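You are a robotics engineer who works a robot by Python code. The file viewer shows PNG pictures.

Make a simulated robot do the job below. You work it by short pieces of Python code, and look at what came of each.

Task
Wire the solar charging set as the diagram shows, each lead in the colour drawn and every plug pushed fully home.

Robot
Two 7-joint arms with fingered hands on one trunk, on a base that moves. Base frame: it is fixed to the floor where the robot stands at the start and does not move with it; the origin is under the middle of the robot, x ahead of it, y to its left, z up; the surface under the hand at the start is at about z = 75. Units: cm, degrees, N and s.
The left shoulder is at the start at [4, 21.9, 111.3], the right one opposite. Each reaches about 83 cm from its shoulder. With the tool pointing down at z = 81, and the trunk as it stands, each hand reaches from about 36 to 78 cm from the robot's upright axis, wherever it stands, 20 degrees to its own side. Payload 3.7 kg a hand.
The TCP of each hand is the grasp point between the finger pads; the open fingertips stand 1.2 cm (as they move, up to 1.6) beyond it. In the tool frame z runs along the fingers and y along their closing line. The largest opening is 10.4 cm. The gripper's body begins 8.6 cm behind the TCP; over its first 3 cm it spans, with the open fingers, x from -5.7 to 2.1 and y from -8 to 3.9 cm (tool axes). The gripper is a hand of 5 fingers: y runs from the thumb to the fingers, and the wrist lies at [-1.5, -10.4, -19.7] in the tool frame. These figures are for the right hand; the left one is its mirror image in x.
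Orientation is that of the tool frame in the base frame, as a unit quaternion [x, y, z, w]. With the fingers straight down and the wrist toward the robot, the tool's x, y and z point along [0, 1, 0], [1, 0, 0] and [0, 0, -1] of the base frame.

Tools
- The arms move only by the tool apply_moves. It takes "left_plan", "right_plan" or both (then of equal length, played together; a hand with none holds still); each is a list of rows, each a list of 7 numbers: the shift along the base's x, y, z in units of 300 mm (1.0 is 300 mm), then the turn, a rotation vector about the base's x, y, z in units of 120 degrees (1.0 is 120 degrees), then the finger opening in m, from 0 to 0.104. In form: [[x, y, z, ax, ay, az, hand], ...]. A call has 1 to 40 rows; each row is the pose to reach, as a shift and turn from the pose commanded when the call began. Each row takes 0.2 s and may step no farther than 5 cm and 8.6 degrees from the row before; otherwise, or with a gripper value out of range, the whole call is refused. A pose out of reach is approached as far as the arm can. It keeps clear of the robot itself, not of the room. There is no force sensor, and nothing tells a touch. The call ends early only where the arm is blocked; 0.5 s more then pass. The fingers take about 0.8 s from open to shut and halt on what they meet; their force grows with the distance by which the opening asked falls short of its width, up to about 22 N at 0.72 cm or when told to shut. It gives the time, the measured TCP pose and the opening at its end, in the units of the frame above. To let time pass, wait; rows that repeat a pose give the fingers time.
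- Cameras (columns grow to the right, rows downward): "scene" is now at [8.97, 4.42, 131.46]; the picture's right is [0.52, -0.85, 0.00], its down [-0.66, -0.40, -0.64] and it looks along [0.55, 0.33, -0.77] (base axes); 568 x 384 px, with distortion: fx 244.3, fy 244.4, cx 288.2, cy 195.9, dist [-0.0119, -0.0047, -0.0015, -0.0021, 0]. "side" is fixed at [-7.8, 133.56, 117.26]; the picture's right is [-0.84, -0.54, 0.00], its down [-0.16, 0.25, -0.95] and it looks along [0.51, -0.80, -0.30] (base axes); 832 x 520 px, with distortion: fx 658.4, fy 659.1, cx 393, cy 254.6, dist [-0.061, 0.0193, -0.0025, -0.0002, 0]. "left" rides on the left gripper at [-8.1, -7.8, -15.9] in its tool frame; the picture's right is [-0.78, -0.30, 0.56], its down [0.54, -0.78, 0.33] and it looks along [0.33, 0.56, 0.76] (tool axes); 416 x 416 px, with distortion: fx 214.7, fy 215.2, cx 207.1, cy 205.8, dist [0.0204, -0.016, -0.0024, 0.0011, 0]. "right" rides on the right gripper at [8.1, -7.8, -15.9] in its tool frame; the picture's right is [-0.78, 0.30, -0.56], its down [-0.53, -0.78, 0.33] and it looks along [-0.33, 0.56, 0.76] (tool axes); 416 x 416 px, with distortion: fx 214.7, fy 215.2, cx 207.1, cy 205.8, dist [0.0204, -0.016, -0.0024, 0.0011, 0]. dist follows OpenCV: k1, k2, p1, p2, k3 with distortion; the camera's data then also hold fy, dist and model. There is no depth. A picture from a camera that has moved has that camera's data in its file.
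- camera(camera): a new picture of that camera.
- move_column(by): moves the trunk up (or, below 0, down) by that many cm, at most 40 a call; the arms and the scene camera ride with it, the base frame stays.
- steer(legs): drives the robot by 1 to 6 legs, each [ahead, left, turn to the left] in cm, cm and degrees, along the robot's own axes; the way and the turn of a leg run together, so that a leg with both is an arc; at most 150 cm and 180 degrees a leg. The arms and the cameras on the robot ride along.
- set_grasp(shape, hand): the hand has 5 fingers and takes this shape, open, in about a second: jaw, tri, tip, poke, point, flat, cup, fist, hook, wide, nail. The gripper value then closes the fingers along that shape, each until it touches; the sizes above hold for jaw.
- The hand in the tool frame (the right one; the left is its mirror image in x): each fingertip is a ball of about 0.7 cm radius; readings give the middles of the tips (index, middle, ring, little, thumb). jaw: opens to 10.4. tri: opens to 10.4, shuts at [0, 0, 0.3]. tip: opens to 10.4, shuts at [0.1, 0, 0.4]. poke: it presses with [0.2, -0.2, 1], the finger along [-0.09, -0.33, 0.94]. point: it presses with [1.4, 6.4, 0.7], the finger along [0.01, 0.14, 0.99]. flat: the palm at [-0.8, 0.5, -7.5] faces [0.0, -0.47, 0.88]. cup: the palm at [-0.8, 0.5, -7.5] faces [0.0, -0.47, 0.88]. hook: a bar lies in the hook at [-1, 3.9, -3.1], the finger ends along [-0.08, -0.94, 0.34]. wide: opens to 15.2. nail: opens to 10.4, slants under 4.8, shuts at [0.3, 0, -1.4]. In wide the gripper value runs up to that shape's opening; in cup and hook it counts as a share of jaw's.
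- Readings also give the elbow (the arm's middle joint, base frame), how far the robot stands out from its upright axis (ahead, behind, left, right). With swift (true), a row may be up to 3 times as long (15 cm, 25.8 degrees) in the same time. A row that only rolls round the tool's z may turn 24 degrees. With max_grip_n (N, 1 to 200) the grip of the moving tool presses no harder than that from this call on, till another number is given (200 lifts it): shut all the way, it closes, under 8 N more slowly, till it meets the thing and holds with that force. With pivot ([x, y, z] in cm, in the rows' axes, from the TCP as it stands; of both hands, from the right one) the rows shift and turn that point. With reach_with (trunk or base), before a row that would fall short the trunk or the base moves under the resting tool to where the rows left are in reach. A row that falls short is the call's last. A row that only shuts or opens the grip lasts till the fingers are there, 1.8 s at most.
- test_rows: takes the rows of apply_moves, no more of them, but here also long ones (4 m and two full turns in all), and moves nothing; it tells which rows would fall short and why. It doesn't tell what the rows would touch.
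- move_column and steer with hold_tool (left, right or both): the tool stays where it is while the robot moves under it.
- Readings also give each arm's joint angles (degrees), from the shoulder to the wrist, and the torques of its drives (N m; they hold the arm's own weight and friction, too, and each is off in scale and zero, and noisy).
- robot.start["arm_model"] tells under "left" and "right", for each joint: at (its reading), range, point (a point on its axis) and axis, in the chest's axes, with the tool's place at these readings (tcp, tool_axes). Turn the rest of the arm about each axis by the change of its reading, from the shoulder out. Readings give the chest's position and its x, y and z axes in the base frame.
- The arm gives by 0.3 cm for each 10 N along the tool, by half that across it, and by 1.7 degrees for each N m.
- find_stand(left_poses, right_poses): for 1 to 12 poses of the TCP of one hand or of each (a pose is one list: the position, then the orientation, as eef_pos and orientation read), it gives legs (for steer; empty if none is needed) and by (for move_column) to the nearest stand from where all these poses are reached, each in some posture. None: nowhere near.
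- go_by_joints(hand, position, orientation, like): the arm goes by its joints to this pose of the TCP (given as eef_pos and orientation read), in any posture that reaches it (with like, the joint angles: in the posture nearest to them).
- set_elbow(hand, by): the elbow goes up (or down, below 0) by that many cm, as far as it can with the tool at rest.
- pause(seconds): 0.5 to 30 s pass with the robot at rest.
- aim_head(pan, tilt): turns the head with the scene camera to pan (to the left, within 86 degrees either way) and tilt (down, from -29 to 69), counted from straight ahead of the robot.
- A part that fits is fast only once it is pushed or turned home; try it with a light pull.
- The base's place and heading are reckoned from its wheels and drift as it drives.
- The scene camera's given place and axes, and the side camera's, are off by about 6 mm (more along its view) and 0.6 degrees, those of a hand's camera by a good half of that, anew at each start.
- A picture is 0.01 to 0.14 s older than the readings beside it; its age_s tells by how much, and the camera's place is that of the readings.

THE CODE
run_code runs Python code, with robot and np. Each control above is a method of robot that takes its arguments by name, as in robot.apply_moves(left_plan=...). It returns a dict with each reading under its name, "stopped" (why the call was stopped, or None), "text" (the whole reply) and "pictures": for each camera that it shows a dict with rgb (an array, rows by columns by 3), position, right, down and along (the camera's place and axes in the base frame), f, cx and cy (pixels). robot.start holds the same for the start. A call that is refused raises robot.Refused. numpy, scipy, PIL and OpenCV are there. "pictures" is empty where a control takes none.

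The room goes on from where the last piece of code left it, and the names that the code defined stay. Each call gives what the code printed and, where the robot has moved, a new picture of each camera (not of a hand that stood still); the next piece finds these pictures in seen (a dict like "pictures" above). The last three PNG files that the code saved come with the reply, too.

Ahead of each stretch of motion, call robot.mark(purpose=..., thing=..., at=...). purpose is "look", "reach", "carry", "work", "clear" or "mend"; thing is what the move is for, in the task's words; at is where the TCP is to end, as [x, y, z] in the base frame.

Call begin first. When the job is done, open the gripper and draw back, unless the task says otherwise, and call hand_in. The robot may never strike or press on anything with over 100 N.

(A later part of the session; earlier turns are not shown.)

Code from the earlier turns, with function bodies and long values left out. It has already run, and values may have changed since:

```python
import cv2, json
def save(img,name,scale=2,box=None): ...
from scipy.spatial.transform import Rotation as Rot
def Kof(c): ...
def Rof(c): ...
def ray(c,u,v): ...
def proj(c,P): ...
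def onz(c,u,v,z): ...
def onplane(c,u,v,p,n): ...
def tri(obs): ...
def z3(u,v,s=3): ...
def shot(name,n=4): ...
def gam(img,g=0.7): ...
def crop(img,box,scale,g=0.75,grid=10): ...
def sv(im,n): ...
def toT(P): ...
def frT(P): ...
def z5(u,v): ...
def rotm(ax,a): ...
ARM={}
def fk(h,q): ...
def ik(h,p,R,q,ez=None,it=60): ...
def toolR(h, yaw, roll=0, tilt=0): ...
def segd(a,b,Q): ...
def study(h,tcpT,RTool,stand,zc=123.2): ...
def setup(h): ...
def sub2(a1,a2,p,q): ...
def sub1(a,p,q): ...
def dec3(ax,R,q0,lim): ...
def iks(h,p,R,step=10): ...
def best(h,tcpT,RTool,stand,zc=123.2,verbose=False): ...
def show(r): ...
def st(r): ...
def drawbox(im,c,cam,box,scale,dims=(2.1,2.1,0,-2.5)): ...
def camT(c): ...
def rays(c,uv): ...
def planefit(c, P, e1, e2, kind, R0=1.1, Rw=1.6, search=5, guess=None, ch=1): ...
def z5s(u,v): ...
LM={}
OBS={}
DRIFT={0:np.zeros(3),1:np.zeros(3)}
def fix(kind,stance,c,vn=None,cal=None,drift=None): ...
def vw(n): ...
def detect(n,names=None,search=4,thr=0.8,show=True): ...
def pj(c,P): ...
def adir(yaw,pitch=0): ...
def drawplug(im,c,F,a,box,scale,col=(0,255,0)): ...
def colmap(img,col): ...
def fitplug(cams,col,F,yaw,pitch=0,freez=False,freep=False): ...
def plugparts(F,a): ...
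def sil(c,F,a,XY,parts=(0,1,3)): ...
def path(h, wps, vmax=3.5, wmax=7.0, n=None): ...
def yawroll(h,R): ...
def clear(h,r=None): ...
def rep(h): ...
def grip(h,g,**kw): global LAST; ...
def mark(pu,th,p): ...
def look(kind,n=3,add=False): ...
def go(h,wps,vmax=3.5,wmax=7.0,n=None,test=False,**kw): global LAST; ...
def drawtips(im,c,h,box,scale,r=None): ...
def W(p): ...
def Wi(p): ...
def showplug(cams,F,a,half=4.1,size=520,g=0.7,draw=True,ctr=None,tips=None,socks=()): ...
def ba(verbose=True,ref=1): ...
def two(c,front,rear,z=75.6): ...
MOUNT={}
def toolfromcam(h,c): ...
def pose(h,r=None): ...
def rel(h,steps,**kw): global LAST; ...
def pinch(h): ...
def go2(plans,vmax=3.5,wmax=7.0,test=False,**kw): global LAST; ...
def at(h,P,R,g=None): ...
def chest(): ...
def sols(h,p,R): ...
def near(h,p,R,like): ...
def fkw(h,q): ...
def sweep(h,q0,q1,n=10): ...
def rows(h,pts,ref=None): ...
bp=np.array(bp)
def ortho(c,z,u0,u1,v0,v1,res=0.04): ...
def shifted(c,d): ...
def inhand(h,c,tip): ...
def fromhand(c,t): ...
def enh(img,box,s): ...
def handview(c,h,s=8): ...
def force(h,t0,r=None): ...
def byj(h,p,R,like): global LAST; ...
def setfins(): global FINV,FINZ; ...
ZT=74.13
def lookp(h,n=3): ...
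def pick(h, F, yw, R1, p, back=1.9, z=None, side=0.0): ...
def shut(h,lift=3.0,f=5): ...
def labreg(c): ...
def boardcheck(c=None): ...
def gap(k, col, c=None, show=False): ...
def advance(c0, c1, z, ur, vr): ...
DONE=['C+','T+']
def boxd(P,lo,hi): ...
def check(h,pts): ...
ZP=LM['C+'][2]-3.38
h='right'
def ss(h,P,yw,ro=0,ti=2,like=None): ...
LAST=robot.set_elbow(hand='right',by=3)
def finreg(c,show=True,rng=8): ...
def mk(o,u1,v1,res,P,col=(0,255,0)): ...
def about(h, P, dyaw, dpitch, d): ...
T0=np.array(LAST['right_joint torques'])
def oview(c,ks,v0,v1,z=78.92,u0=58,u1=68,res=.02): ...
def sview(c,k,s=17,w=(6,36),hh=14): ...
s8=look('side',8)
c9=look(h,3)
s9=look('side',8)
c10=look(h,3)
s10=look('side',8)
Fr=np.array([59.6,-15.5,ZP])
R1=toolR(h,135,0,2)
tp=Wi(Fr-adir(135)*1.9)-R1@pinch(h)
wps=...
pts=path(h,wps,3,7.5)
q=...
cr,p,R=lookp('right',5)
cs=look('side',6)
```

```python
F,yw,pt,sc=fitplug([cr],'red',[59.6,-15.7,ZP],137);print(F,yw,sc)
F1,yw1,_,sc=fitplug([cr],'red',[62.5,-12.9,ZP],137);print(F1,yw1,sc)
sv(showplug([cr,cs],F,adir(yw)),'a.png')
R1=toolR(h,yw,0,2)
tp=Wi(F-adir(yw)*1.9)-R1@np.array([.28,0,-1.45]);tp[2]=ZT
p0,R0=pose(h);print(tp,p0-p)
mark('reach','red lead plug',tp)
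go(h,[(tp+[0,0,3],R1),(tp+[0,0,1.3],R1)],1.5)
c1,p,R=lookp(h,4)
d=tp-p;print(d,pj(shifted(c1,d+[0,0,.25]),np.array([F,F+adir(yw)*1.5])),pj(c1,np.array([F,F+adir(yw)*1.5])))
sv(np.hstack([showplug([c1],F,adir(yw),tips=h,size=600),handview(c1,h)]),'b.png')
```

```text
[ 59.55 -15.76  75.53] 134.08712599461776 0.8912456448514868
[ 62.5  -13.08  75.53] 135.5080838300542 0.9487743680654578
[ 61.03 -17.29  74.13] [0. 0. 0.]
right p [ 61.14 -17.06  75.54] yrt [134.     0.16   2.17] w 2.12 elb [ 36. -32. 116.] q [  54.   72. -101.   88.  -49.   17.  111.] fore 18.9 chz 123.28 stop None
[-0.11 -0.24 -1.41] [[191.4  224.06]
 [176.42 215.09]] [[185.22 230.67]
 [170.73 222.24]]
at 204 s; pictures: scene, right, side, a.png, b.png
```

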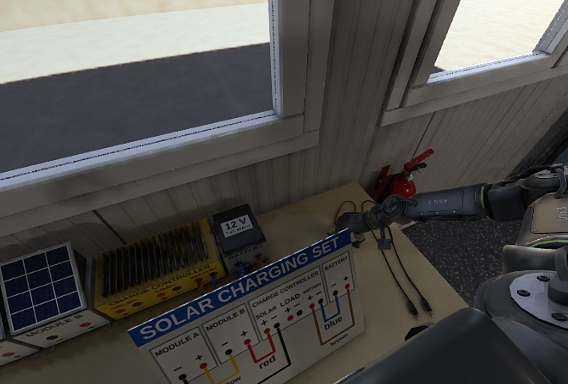

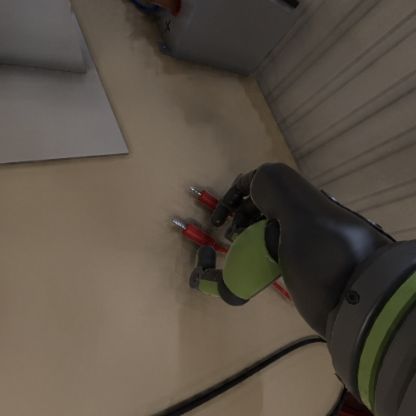

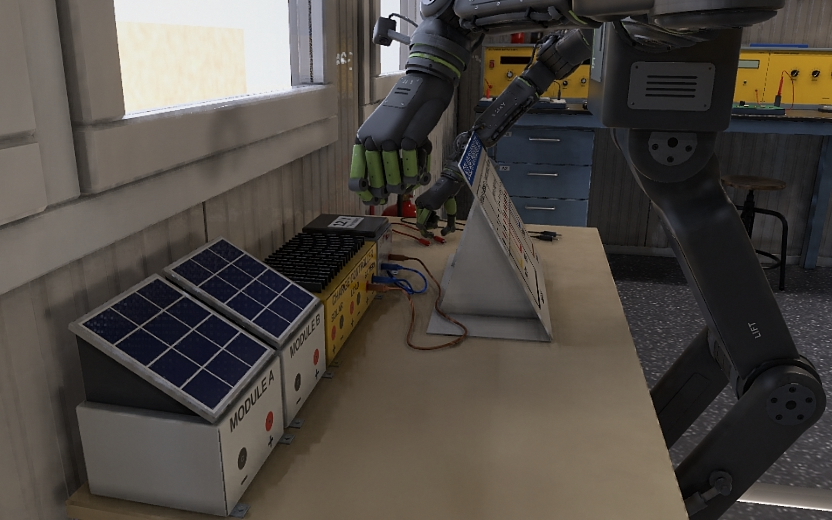

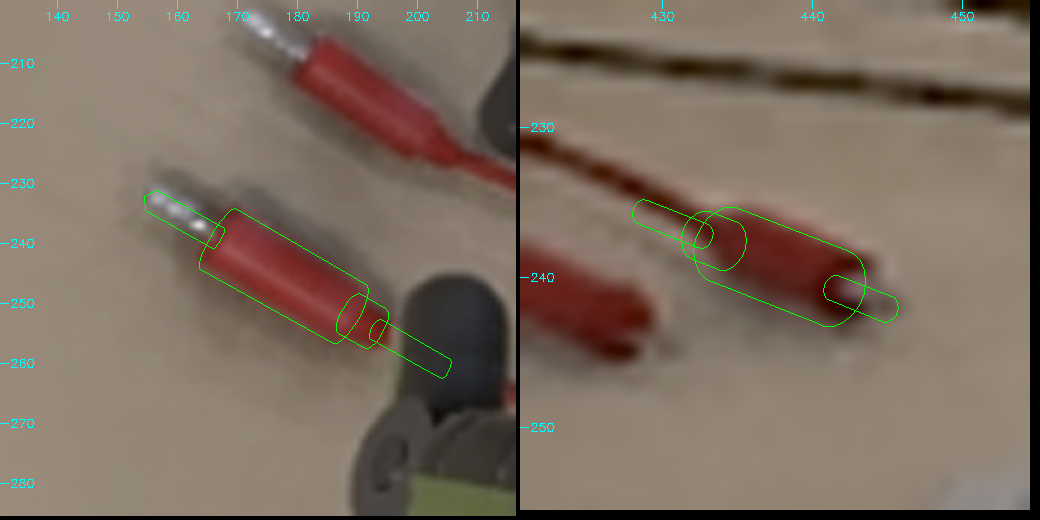

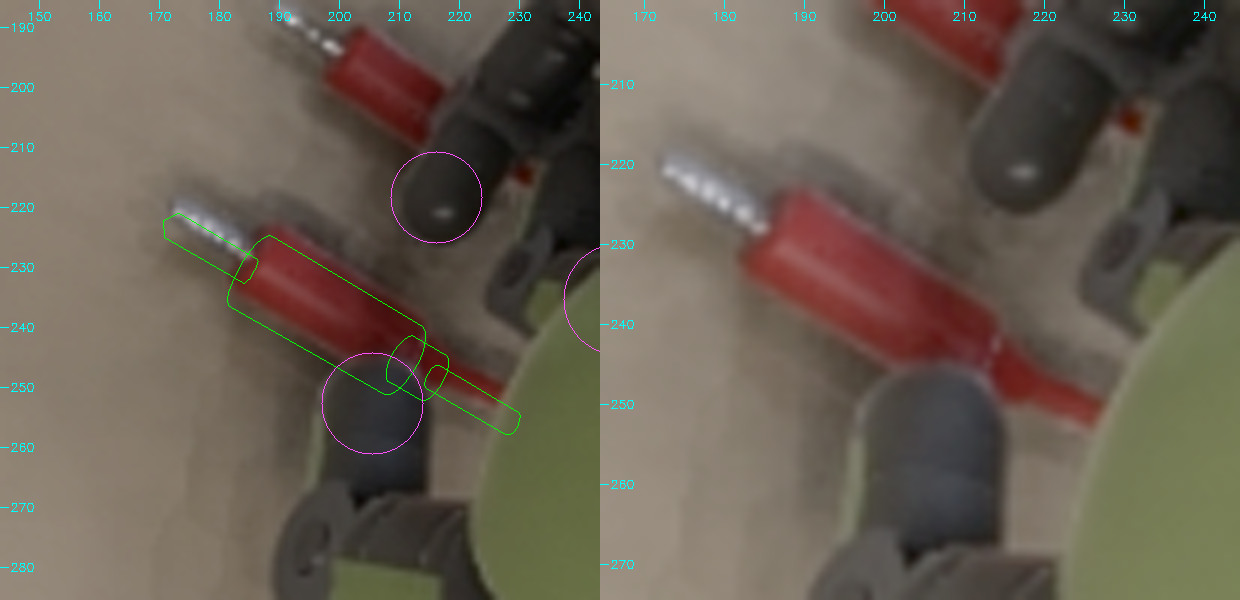

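```python
rel(h,[(0,0,-.8),(0,0,-1.33)]);c0=look(h)
mark('carry','red lead',tp+[0,0,3])
c1=shut(h,3.0);c2=look(h)
sv(np.hstack([handview(c,h,6) for c in (c0,c1,c2)]),'a.png')
q=np.array(LAST['right_joint angles'])
for P,yw,ro in [((63,-17,88),150,0),((65,-14,100),190,15),((65,-10,111),230,30),((65,-6,120),265,50),((64,-2,124),285,60),((64,-2,124),300,60),((64,-2,122),320,50)]: q=ss(h,P,yw,ro,2,q)
```

```text
right p [ 61.11 -17.03  74.3 ] yrt [133.9   -0.04   2.02] w 2.15 elb [ 36. -32. 115.] q [ 51.  71. -99.  86. -46.  17. 108.] fore 18.9 chz 123.41 stop None
   tips [0.33, 1.74, -1.35] [0.24, -1.78, -1.46] tq [4.95, 7.73, 5.17, 1.02, 0.1, -0.07, -0.24] t 205.1
right p [ 61.2  -16.98  74.34] yrt [133.88  -0.16   2.02] w 1.13 elb [ 36. -32. 115.] q [ 51.  71. -99.  86. -46.  17. 108.] fore 18.9 chz 123.41 stop None
   tips [0.34, 1.09, -1.46] [0.37, -1.35, -1.55] tq [5.11, 8.5, 4.28, 0.64, -0.14, 0.07, -0.19] t 205.9
right p [ 61.06 -17.07  77.1 ] yrt [134.02   0.07   2.03] w 0.8 elb [ 35. -33. 117.] q [  58.   74. -104.   91.  -52.   18.  116.] fore 18.7 chz 123.34 stop None
   tips [0.27, 0.97, -1.37] [0.15, -1.34, -1.62] tq [6.47, 6.55, 6.54, 0.51, 0.24, -0.14, -0.29] t 207.4
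[ 63 -17  88] 150 0 q [ 66.  79. -92.  95. -60.  44. 116.] elb [ 34. -34. 120.] fore 21.5 marg 49 wrist [ 60. -27. 108.] cam [ 53. -20. 104.]
[ 65 -14 100] 190 15 q [ 88.  65. -90.  94. -70.  83. 108.] elb [ 41. -31. 123.] fore 26.1 marg 32 wrist [ 68. -19. 122.] cam [ 58. -19. 118.]
[ 65 -10 111] 230 30 q [105.  56. -92. 103. -72. 101.  90.] elb [ 45. -28. 128.] fore 31.1 marg 14 wrist [ 66.  -8. 133.] cam [ 59. -15. 129.]
[ 65  -6 120] 265 50 q [122.  56. -93. 117. -76.  99.  68.] elb [ 43. -28. 134.] fore 36.5 marg 16 wrist [ 57.  -3. 141.] cam [ 57. -13. 136.]
[ 64  -2 124] 285 60 q [125.  58. -88. 124. -76.  93.  54.] elb [ 41. -29. 134.] fore 38.1 marg 20 wrist [ 52.  -3. 143.] cam [ 56. -12. 139.]
[ 64  -2 124] 300 60 q [125.  63. -88. 122. -72.  90.  34.] elb [ 40. -30. 133.] fore 38.2 marg 22 wrist [ 53.  -6. 143.] cam [ 59. -14. 139.]
[ 64  -2 122] 320 50 q [124.  60. -92. 114. -66.  95.   9.] elb [ 41. -29. 133.] fore 37.8 marg 20 wrist [ 57.  -7. 143.] cam [ 65. -12. 138.]
at 207 s; pictures: scene, right, side, a.png
```

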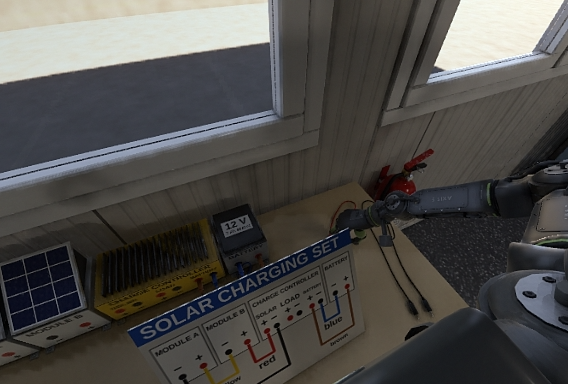

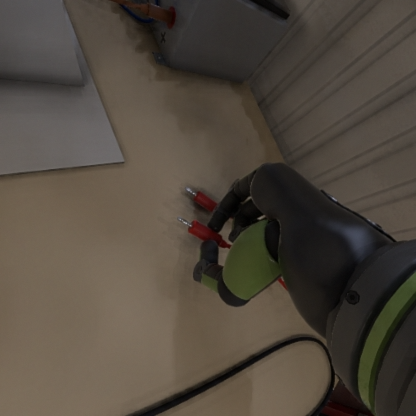

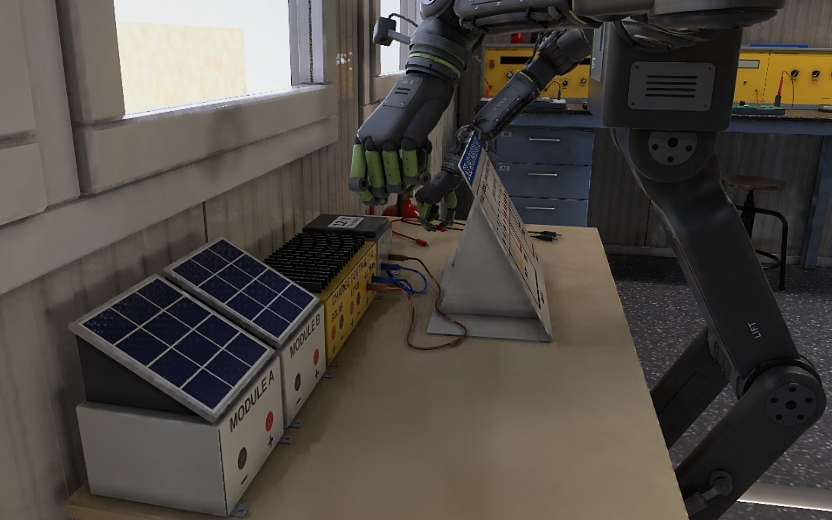

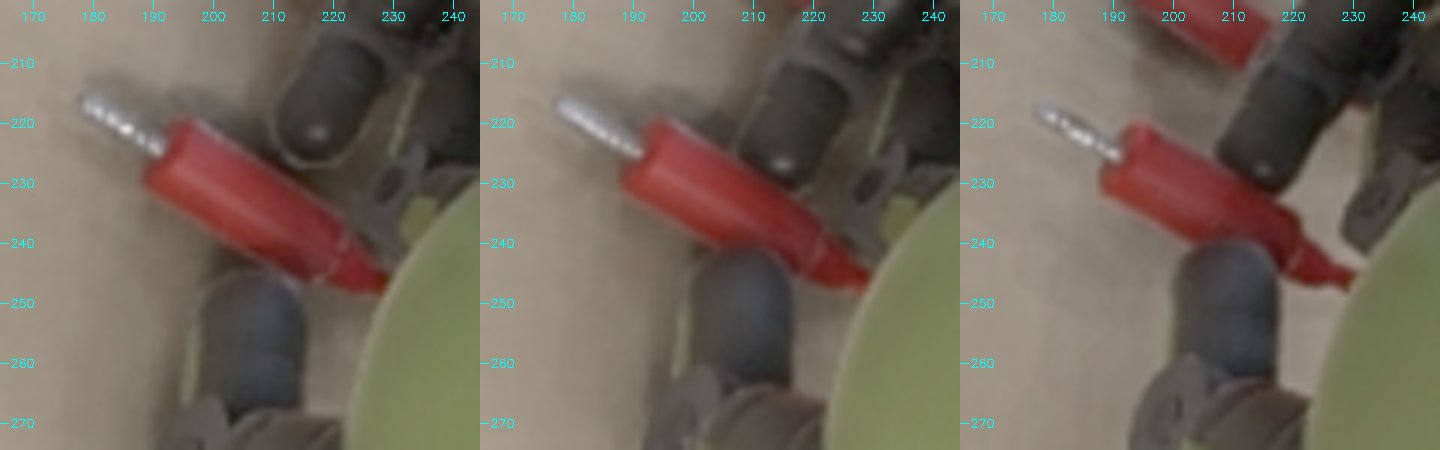

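```python
def solsat(h,p,R,st,zc=123.0):
    c=np.array([st[0],st[1],zc]);Rb=Rot.from_euler('z',st[2],degrees=True).as_matrix();out=[]
    for q in iks(h,Rb.T@(np.array(p)-c),Rb.T@R,step=5):
        P=fk(h,q)[2]@Rb.T+c;lim=ARM[h]['lim'];out.append((q,P[3],segd(P[3],P[5],bp),np.minimum(q-lim[:,0],lim[:,1]-q).min()))
    return out
def seq(h,L,st,q,zc=123.0):
    for P,yw,ro,*ti in L:
        R=toolR(h,yw,ro,ti[0] if ti else 2);S=solsat(h,P,R,st,zc)
        if not S: print(P,yw,ro,'none');continue
        s=min(S,key=lambda s:np.abs(s[0]-q).sum()+3*max(0,15-s[3]));q=s[0]
        print(np.round(P),yw,ro,'q',s[0].round(0),'elb',s[1].round(0),'fore',round(s[2],1),'marg',round(s[3]),'wr',(np.array(P)+R@ARM[h]['wT']).round(0),'cam',(np.array(P)+R@MOUNT[h][0]).round(0))
    return q
print(chest()[0],ARM['left']['lim'].T)
st2=(22.3,43,0.4)
q=seq('right',[((63,49,127),285,58),((56,60,124),290,52),((53,62,119),295,45),((55,58,108),315,35),((59,50,94),345,30),((62,46,78),360,25),((64.5,46,78),360,25)],st2,np.array([125,58,-88,124,-76,93,54]))
print()
ql=np.array(LAST['left_joint angles'])
q=seq('left',[((55.7,81,100.5),-35,0),((55,75,95),10,-5),((52,70,90),60,-5),((51,67,82),110,0),((51,66,74.2),110,0),((51,66,74.2),140,0)],st2,ql)
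print()
q=seq('left',[((55.7,81,100.5),-35,0),((60,60,90),0,-10),((62,53.2,77.7),0,-10),((64.5,53.2,77.7),0,-10),((64.5,76.3,77.7),0,-10),((64.5,69.3,77.7),0,-5),((64.5,60.2,77.7),0,-10)],st2,ql)
```

```text
[ 22.08  19.12 123.34] [[ -66.  -23. -147.    2. -164. -115. -172.]
 [ 170.  147.  147.  144.  164.  115.  172.]]
[ 63  49 127] 285 58 q [125.   7. -82.  96. -75.  94.  79.] elb [ 52.  19. 142.] fore 39.9 marg 21 wr [ 52.  48. 146.] cam [ 56.  39. 142.]
[ 56  60 124] 290 52 q [127. -13. -82.  84. -69.  92.  81.] elb [ 50.  30. 142.] fore 40.1 marg 10 wr [ 47.  59. 144.] cam [ 51.  50. 140.]
[ 53  62 119] 295 45 q [120. -17. -81.  84. -69.  92.  80.] elb [ 52.  32. 138.] fore 36.7 marg 6 wr [ 46.  61. 140.] cam [ 51.  53. 136.]
[ 55  58 108] 315 35 q [103. -10. -88.  93. -76.  91.  59.] elb [ 56.  29. 130.] fore 28.9 marg 13 wr [ 52.  58. 130.] cam [ 58.  51. 126.]
[59 50 94] 345 30 q [ 102.   -1. -115.  100.  -80.   71.   22.] elb [ 58.  23. 129.] fore 20.7 marg 22 wr [ 57.  50. 116.] cam [ 66.  47. 112.]
[62 46 78] 360 25 q [  81.   -0. -124.   83.  -99.   68.    1.] elb [ 57.  23. 117.] fore 9.8 marg 23 wr [ 60.  47. 100.] cam [70. 46. 96.]
[64. 46. 78.] 360 25 q [  80.   -0. -122.   78.  -98.   69.   -4.] elb [ 57.  23. 116.] fore 10.8 marg 23 wr [ 62.  47. 100.] cam [72. 46. 96.]

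[ 56.  81. 100.] -35 0 q [  69.   87.  -77.  142. -132.   97.  -71.] elb [ 29.  96. 122.] fore 43.9 marg 2 wr [ 48.  74. 120.] cam [ 57.  70. 117.]
[55 75 95] 10 -5 q [  78.   63.  -94.  130. -112.  113.  -12.] elb [ 42.  92. 120.] fore 35.0 marg 2 wr [ 54.  66. 115.] cam [ 64.  70. 112.]
[52 70 90] 60 -5 q [ 74.  54. -96. 118. -90. 105.  38.] elb [ 46.  89. 117.] fore 31.8 marg 10 wr [ 58.  64. 110.] cam [ 61.  73. 107.]
[51 67 82] 110 0 q [ 65.  53. -99. 102. -77.  81.  65.] elb [ 45.  89. 114.] fore 35.9 marg 34 wr [ 62.  69. 102.] cam [56. 77. 98.]
[51. 66. 74.] 110 0 q [ 56.  46. -99.  90. -81.  76.  60.] elb [ 45.  86. 110.] fore 35.8 marg 39 wr [62. 68. 94.] cam [56. 76. 90.]
[51. 66. 74.] 140 0 q [  57.   53. -101.   93.  -71.   59.   75.] elb [ 43.  89. 112.] fore 40.0 marg 46 wr [59. 73. 94.] cam [50. 77. 90.]

[ 56.  81. 100.] -35 0 q [  69.   87.  -77.  142. -132.   97.  -71.] elb [ 29.  96. 122.] fore 43.9 marg 2 wr [ 48.  74. 120.] cam [ 57.  70. 117.]
[60 60 90] 0 -10 q [  82.   34. -105.  116. -109.  102.   -5.] elb [ 53.  81. 119.] fore 22.3 marg 13 wr [ 58.  53. 111.] cam [ 68.  55. 107.]
[62. 53. 78.] 0 -10 q [  68.   17. -108.   92. -119.   94.   -6.] elb [ 54.  72. 111.] fore 15.2 marg 21 wr [60. 46. 99.] cam [70. 48. 95.]
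[64. 53. 78.] 0 -10 q [  68.   16. -107.   86. -119.   93.  -11.] elb [ 55.  72. 111.] fore 16.7 marg 22 wr [62. 46. 99.] cam [72. 48. 95.]
[64. 76. 78.] 0 -10 q [  69.   50. -107.   96. -127.   80.  -30.] elb [ 46.  88. 115.] fore 37.1 marg 35 wr [62. 69. 99.] cam [72. 71. 95.]
[64. 69. 78.] 0 -5 q [  67.   38. -106.   95. -128.   92.  -21.] elb [ 50.  83. 112.] fore 28.9 marg 23 wr [62. 61. 98.] cam [72. 63. 94.]
[64. 60. 78.] 0 -10 q [  67.   28. -105.   93. -123.   92.  -15.] elb [ 52.  78. 111.] fore 22.3 marg 23 wr [62. 53. 99.] cam [72. 55. 95.]
at 207 s; pictures: none, as the robot has not moved
```

```python
WP=[((63.5,-17.5,87),146,0),((66,-16,100),185,14),((66,-13,111),228,30),((65,-11,120),260,46),((63.5,-8,127),282,56)]
wps=[(P,toolR(h,yw,ro,2)) for P,yw,ro in WP]
check(h,path(h,wps,2.3,7))
mark('carry','red lead',WP[-1][0])
go(h,wps,2.3,7,max_grip_n=8)
cr=look('right',1);cc=look('scene',1);cs=look('side',1)
sv(cv2.resize(gam(cr['rgb'],.7),None,fx=2,fy=2,interpolation=cv2.INTER_CUBIC),'a.png')
sv(crop(cc['rgb'],(220,30,420,280),3,.7),'b.png')
sv(crop(cs['rgb'],(340,100,560,320),4,.7),'c.png')
```

```text
27 {}
right p [ 63.57  -8.03 127.2 ] yrt [-79.78  55.79   1.4 ] w 0.75 elb [ 40. -30. 132.] q [123.  63. -79. 116. -72. 107.  47.] fore 39.4 chz 123.02 stop None
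at 214 s; pictures: scene, right, side, a.png, b.png, c.png
```

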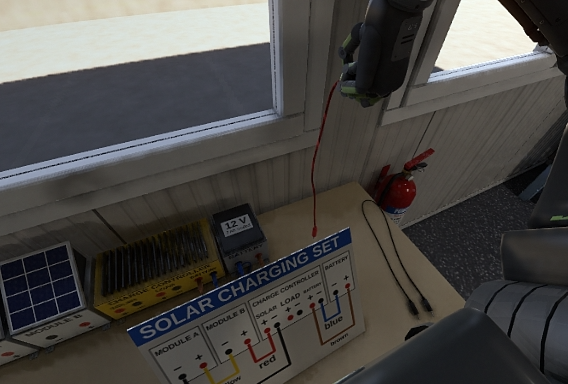

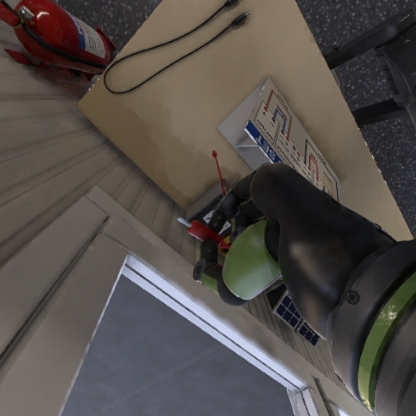

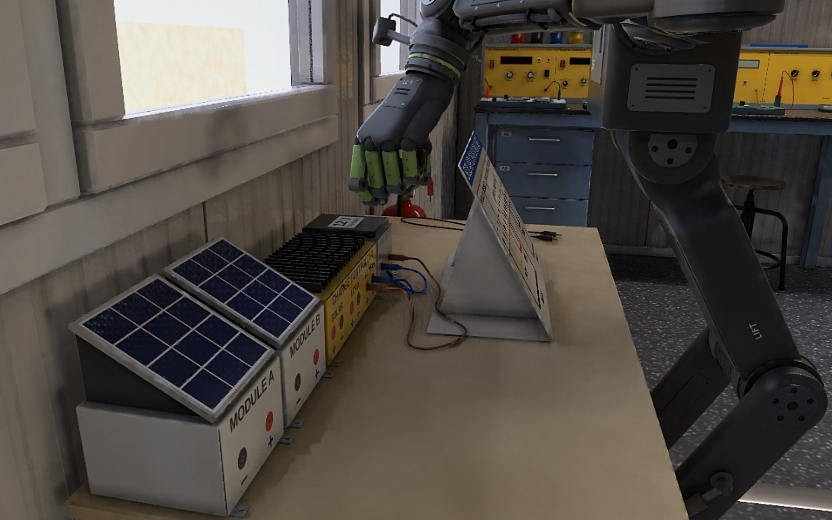

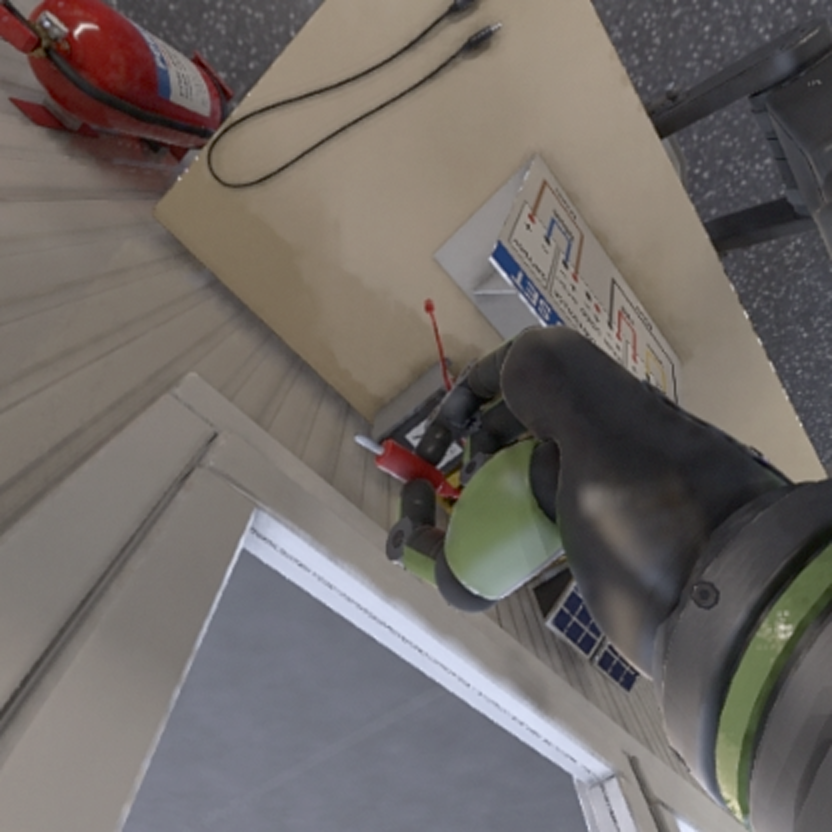

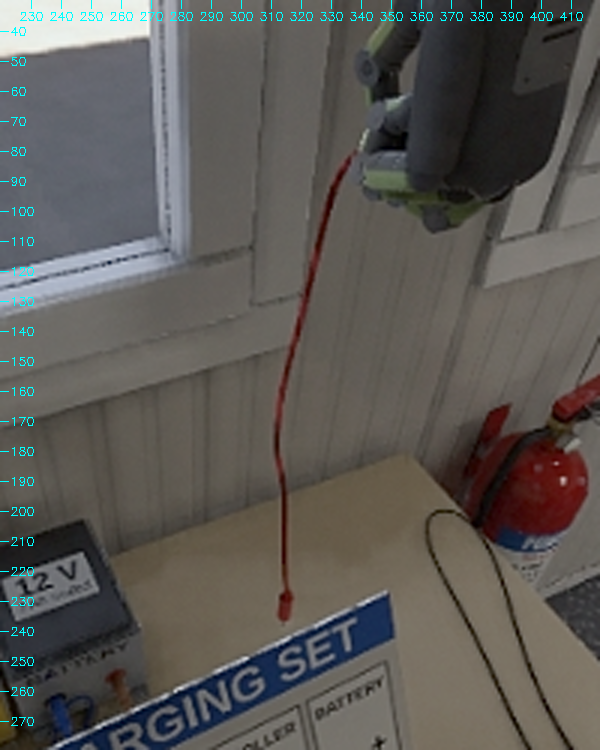

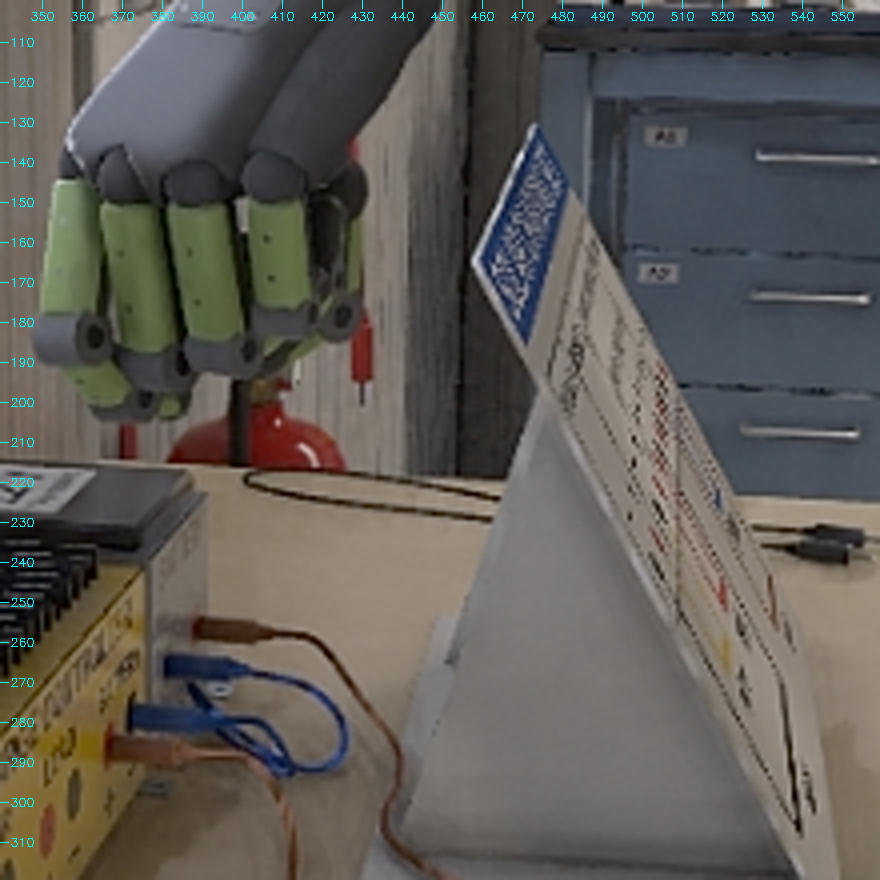

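```python
print(tri([(cs,430,200.5),(cc,314.5,238)]),tri([(cs,430,188),(cr,214.5,153)]))
p,R=pose(h)
mark('carry','red lead',p+[0,24,0])
robot.aim_head(pan=10,tilt=52)
LAST=robot.steer(legs=[[0.2,24,0]]);print(LAST['stopped'],LAST['robot x, y, heading'],toT(LAST['robot x, y, heading'][:2]+[0]),LAST['t'])
STANCE=2;DRIFT[2]=np.zeros(3)
n1=look('scene',4,add=True);n2=look('left',4,add=True)
detect(n1,search=7);detect(n2,search=9)
cs=look('side')
sv(cv2.resize(gam(vw(n1)['rgb'],.7),None,fx=2,fy=2,interpolation=cv2.INTER_CUBIC),'a.png')
```

```text
(array([60.82, -5.68, 86.95]), array([0.1, 0.1])) (array([60.93, -5.09, 89.76]), array([0.05, 0.05]))
None [4.74, 48.05, 22.3] [22.1  42.93  0.  ] 219.1
scene9
left10
A-:0.91[ 1.4 -0.2] A+:0.92[ 1.4 -0.2] B-:0.94[ 1.3 -0.2] B+:0.92[ 1.2 -0.1] S+:0.87[ 1.3 -0. ] S-:0.89[ 1.3 -0.2] L+:0.90[ 1.2 -0.1] L-:0.90[ 1.3 -0. ] C+:0.79[1.4 0.1] C-:0.58[ 4.1 -3.7] T-:0.77[1.1 0. ] T+:0.82[ 1.2 -0. ] pA11:0.88[ 1.4 -0.2] pA12:0.95[ 1.4 -0.3] pA13:0.92[ 1.5 -0.3] pA21:0.92[ 1.5 -0.3] pA22:0.88[ 1.5 -0.3] pA23:0.89[ 1.4 -0.3] pB11:0.90[ 1.5 -0.3] pB12:0.92[ 1.4 -0.3] pB13:0.90[ 1.5 -0.2] pB21:0.91[ 1.4 -0.2] pB22:0.89[ 1.6 -0.1] pB23:0.92[ 1.4 -0.1] 
A-:0.91[ 1.6 -1.2] A+:0.91[ 2.2 -1.1] pA11:0.97[ 2.7 -2.3] pA12:0.98[ 2.5 -2. ] pA13:0.99[ 2.3 -1.7] pA23:0.98[ 2.7 -1.8]
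at 223 s; pictures: scene, right, left, side, a.png
```

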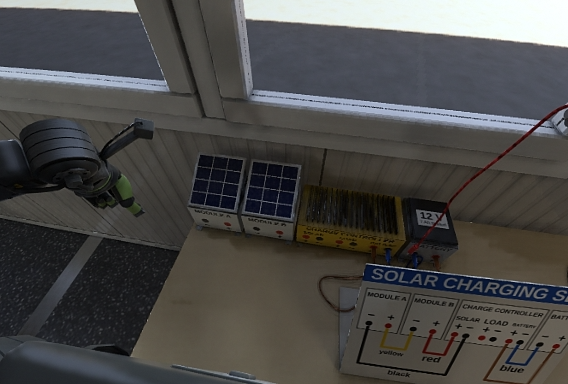

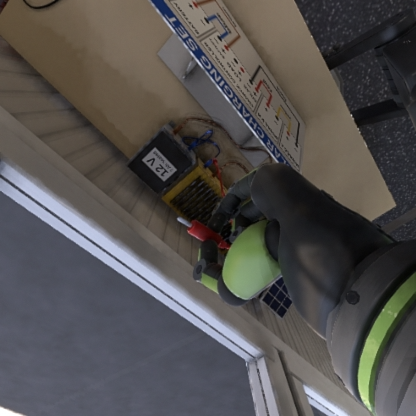

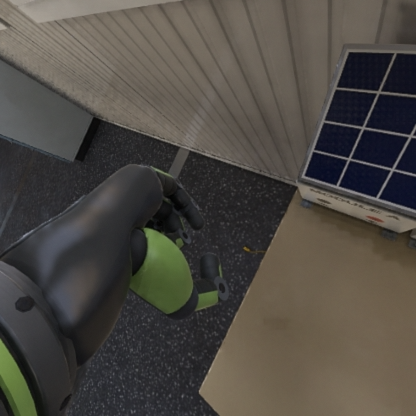

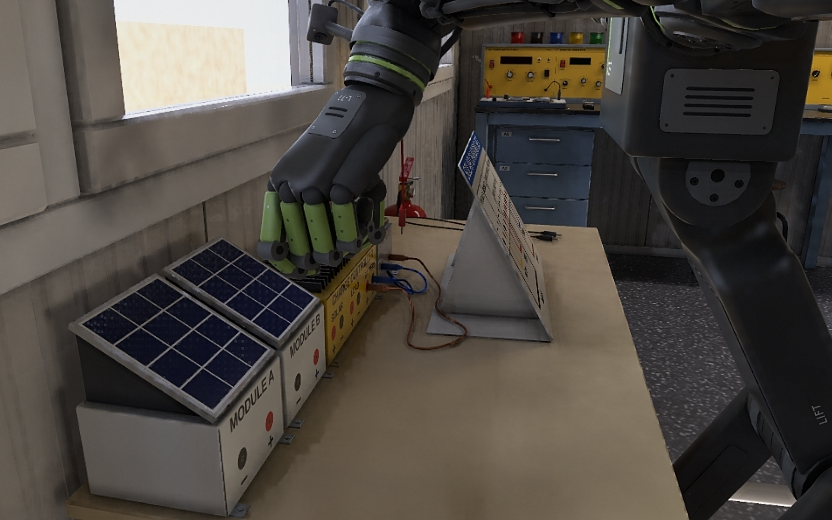

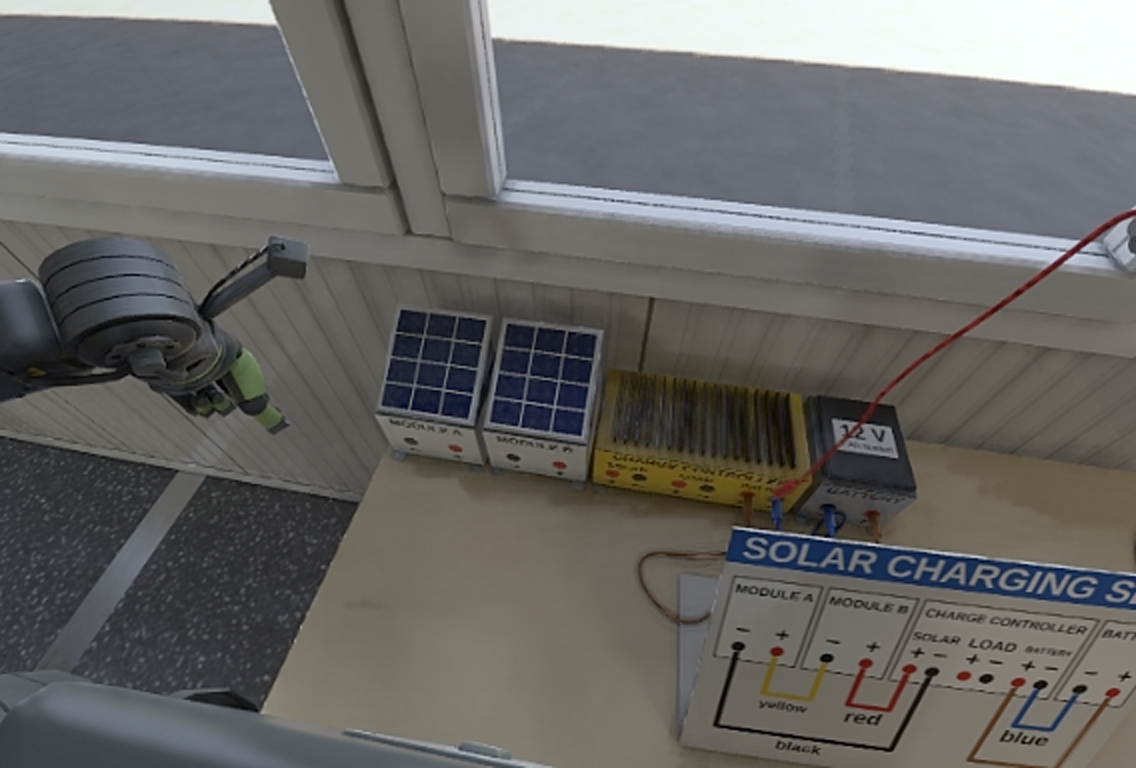

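```python
for k in DONE: OBS[n1].pop(k,None)
LM0={k:v.copy() for k,v in LM.items()}
n3=look('right',3,add=True);detect(n3,names=[k for k in LM if k[0]=='p'],search=7)
ba()
cs=look('side',1);cc=look('scene',1);p,R=pose(h);print(p)
sv(crop(cs['rgb'],(360,140,460,260),6,.7),'a.png')
```

```text
right11
pA11:0.91[-0.8  0. ] pA12:0.94[-7.4 -6.5] pA13:0.36[-7.6 -6.1] pA21:0.92[-0.8 -0. ] pA22:0.94[-0.8 -0. ] pA23:0.35[-1.2  0.5] pB11:0.16[-0.2  6.2] pB12:0.21[-7.2 -6. ] pB13:0.15[-6.2 -6.1] pB21:0.20[ 6.9 -7.6] pB22:0.20[0.4 1.5] pB23:0.15[0.6 1.6] 
s_scene 24 0.07 (array([-0.02,  0.02,  0.  ]), array([-0.  , -0.02,  0.  ]))
s_left 11 0.03 (array([ 0.04, -0.05, -0.01]), array([ 0.01, -0.01, -0.03]))
s_right 4 0.04 (array([-0.02,  0.03,  0.01]), array([-0.01, -0.02,  0.01]))
v1_scene 34 0.06 (array([-0.04, -0.02,  0.05]), array([-0.03,  0.02,  0.02]))
v1_left 21 0.04 (array([-0.12,  0.06,  0.03]), array([-0.09,  0.01, -0.02]))
side 24 0.08 
left1 16 0.04 (array([ 0.02, -0.05, -0.07]), array([0.  , 0.02, 0.04]))
left2 8 0.03 (array([ 0.06, -0.04, -0.05]), array([-0.  ,  0.01,  0.06]))
left3 16 0.06 (array([ 0.03,  0.01, -0.02]), array([ 0.01, -0.01, -0.06]))
scene4 21 0.04 (array([ 0.07,  0.03, -0.05]), array([0.  , 0.06, 0.01]))
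left5 4 0.06 (array([-0.01,  0.01,  0.04]), array([-0.  ,  0.01, -0.01]))
left6 10 0.04 (array([-0.08,  0.03,  0.1 ]), array([-0.01, -0.02, -0.01]))
left7 10 0.03 (array([0.03, 0.01, 0.04]), array([ 0.05, -0.01,  0.04]))
right8 4 0.12 (array([ 0.02, -0.04,  0.  ]), array([ 0.01,  0.01, -0.  ]))
scene9 20 0.06 (array([ 0.02,  0.05, -0.01]), array([ 0.02, -0.04, -0.02]))
left10 6 0.03 (array([-0.02, -0.04, -0.05]), array([-0.  , -0.  ,  0.02]))
right11 4 3.19 (array([-0.  , -0.01, -0.  ]), array([0.  , 0.01, 0.01]))
scene [-0.25  0.14  0.65 -0.27  0.79  0.46] +- [0.1  0.14 0.15 0.09 0.09 0.09]
side [ 0.23  0.27 -0.34  0.1  -0.44 -0.35] +- [0.18 0.15 0.15 0.04 0.1  0.13]
left [ 0.13 -0.06  0.08 -0.31 -0.03  0.33] +- [0.11 0.08 0.12 0.1  0.06 0.09]
right [-0.01  0.49 -0.62  0.02 -0.01  0.18] +- [0.13 0.13 0.18 0.11 0.13 0.12]
{0: array([-0.34,  0.06,  0.31]), 1: array([0., 0., 0.]), 2: array([-0.15,  0.19,  0.07])}
A- [67.04 76.41 78.95] A+ [67.01 69.37 78.94] B- [66.95 60.36 78.94] B+ [66.91 53.34 78.94] S+ [66.86 45.5  78.93] S- [66.83 41.51 78.94] L+ [66.81 35.79 78.93] L- [66.78 31.79 78.95] C+ [66.74 26.08 78.93] C- [66.72 22.08 78.93] T- [66.68 14.91 78.96] T+ [66.65  8.95 78.94] [0.08 0.08 0.15]
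[ 63.57  15.8  127.14]
at 223 s; pictures: a.png
```

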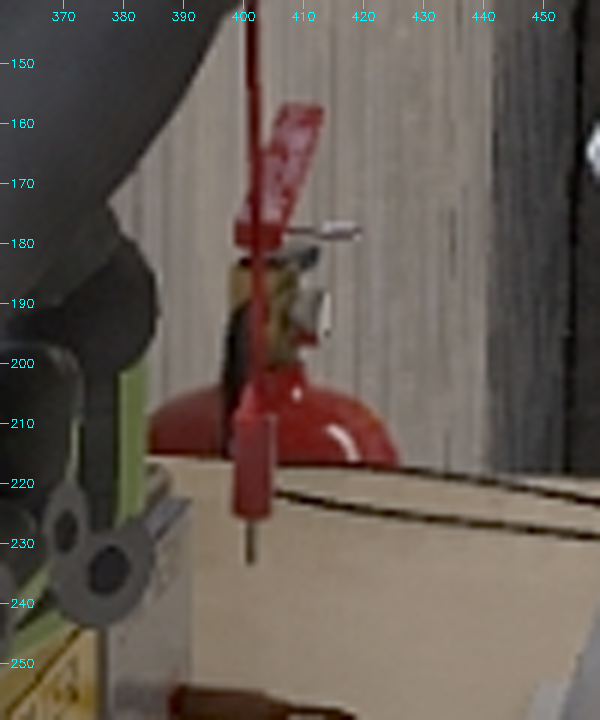

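```python
OBS[n3].pop('pA12');ba(False);setfins();print(DRIFT[2],LM['S+'],LM['B+'])
cs=look('side',1);cc=look('scene',1)
Hh,e=tri([(cs,401.3,217.5),(cc,394,244.5)]);print(Hh,e,Hh-W(p))
wr=[((62.5,35,126),toolR(h,283,55,2)),((56,56,122),toolR(h,287,50,2)),((53,63,117),toolR(h,290,45,2))]
wl=[((52,80,98),toolR('left',10,-5,2)),((46,80,94),toolR('left',65,-3,2)),((41,80,90),toolR('left',115,0,2))]
check('right',path('right',wr,2.4,7));check('left',path('left',wl,2.4,7))
go2({'right':wr,'left':wl},2.4,7,test=True)
```

```text
[-0.14  0.2   0.08] [66.87 45.49 78.91] [66.91 53.33 78.93]
[61.35 24.82 90.95] [0.24 0.24] [ -2.11   8.8  -36.19]
23 {}
23 {}
NOT MOVED 23 every row is in reach
left fingertips at the last pose, as now bent (base frame): [[7.2, 88.1, 91.4], [9.6, 88.9, 94.6], [11.0, 88.0, 95.5], [12.0, 87.3, 96.0], [9.9, 90.9, 91.5]]
right fingertips at the last pose, as now bent (base frame): [[25.1, 76.8, 117.3], [22.4, 76.3, 121.3], [21.1, 77.4, 121.8], [20.1, 78.1, 122.1], [26.1, 77.9, 118.9]]
at 223 s; pictures: scene, side
```

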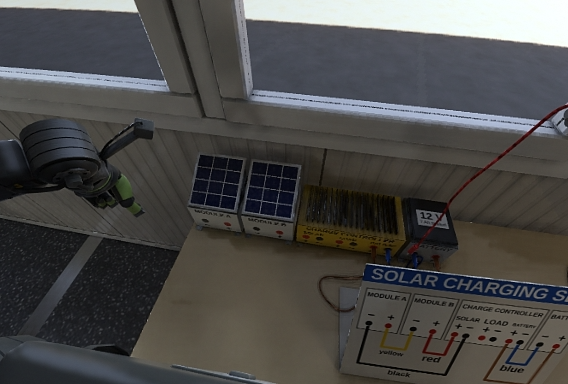

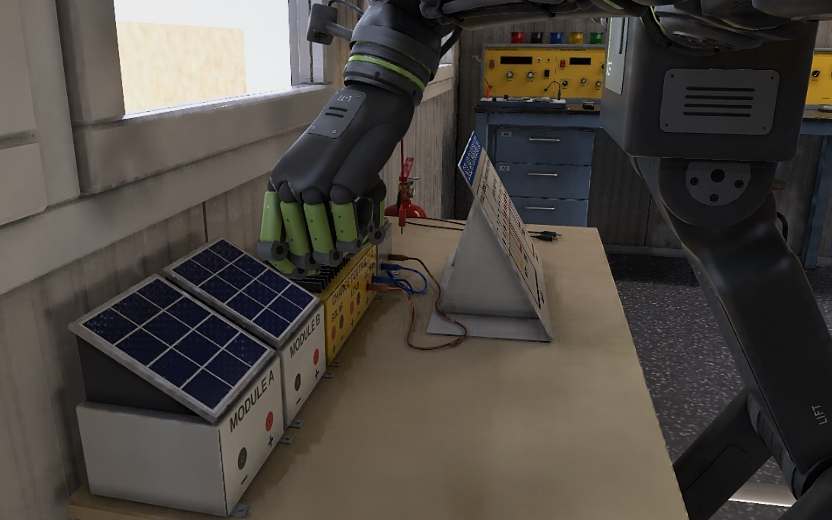

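```python
mark('carry','red lead',wr[-1][0])
go2({'right':wr,'left':wl},2.4,7)
cs=look('side',1);cc=look('scene',1);cl=look('left',1)
sv(cv2.resize(gam(cl['rgb'],.7),None,fx=2,fy=2,interpolation=cv2.INTER_CUBIC),'a.png')
```

```text
right p [ 52.98  63.05 117.19] yrt [-71.52  45.     1.41] w 0.67 elb [ 50.  34. 139.] q [124. -19. -87.  83. -65.  86.  84.] fore 37.7 chz 122.94 stop None
left p [40.98 80.11 89.9 ] yrt [114.89  -0.     1.72] w 2.35 elb [ 29.  97. 122.] q [  80.   88. -108.  122.  -75.   88.   56.] fore 49.2 chz 122.94 stop None
at 228 s; pictures: scene, right, left, side, a.png
```

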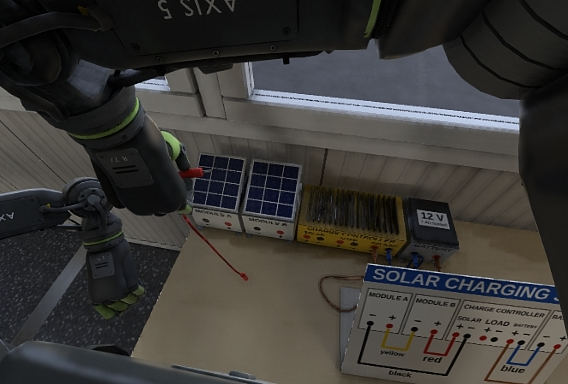

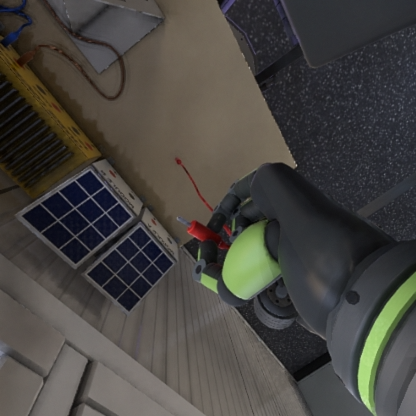

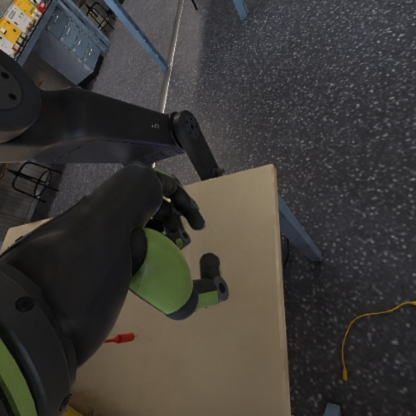

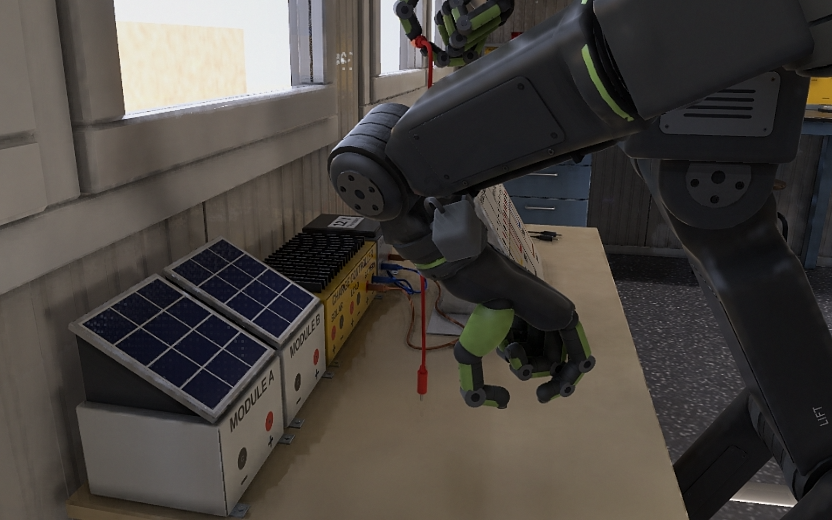

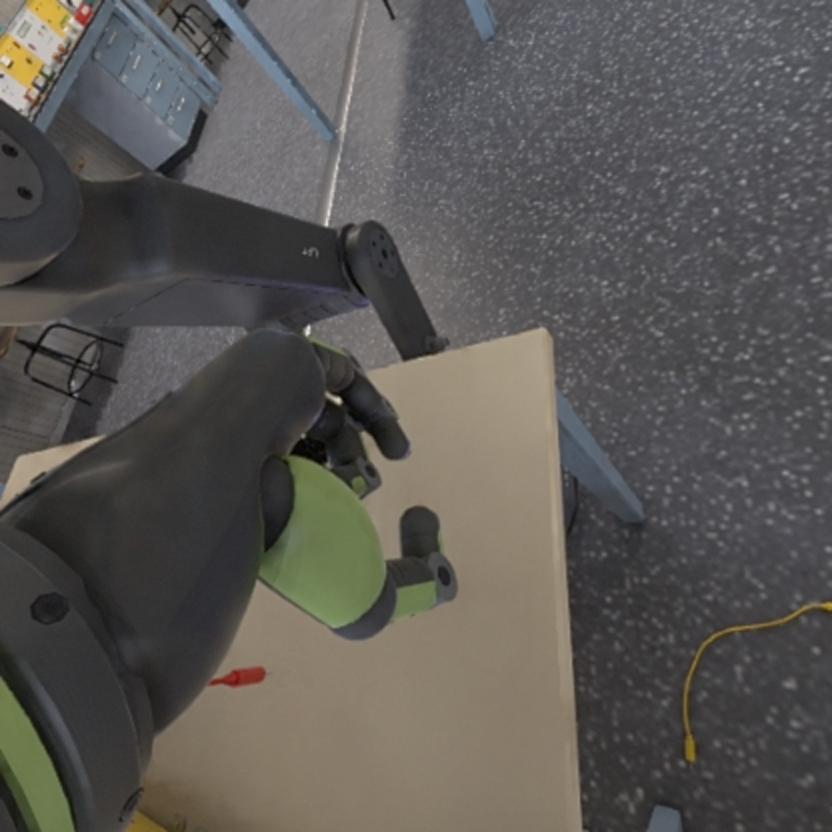

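```python
h='right';Ri=toolR(h,0,25,2);S=Wi(LM['S+'])
WP=[((53.3,62.5,114.3),293,43),((55,57,110),305,38),((57.5,53,102),325,32),((60.5,48.5,90),350,27)]
wps=[(P,toolR(h,yw,ro,2)) for P,yw,ro in WP]+[at(h,S+[-5.1,0,3],Ri),at(h,S+[-5.0,0,0.27],Ri)]
check(h,path(h,wps,2.3,7))
mark('carry','red lead plug to controller SOLAR+',wps[-1][0])
go(h,wps,2.3,7)
cr,p,R=lookp('right',5);cs=look('side',8)
sv(oview(cr,('S+','S-','B+'),36,58),'a.png')
sv(np.hstack([sview(cs,'S+',12,(8,50),20),enh(cr['rgb'],(168,205,238,253),10)]),'b.png')
finreg(cr)
```

```text
22 {'ctrl': (3.1, 'kn1', 21), 'modules': (3.8, 'thMCP', 21)}
right p [61.87 45.84 77.84] yrt [-0.99 25.1   1.76] w 0.66 elb [ 57.  22. 115.] q [  76.    3. -118.   84. -104.   72.    1.] fore 9.0 chz 123.25 stop None
fins 5 of 5 dv -0.009 dz 0.1 rms 0.004
at 237 s; pictures: scene, right, side, a.png, b.png
```

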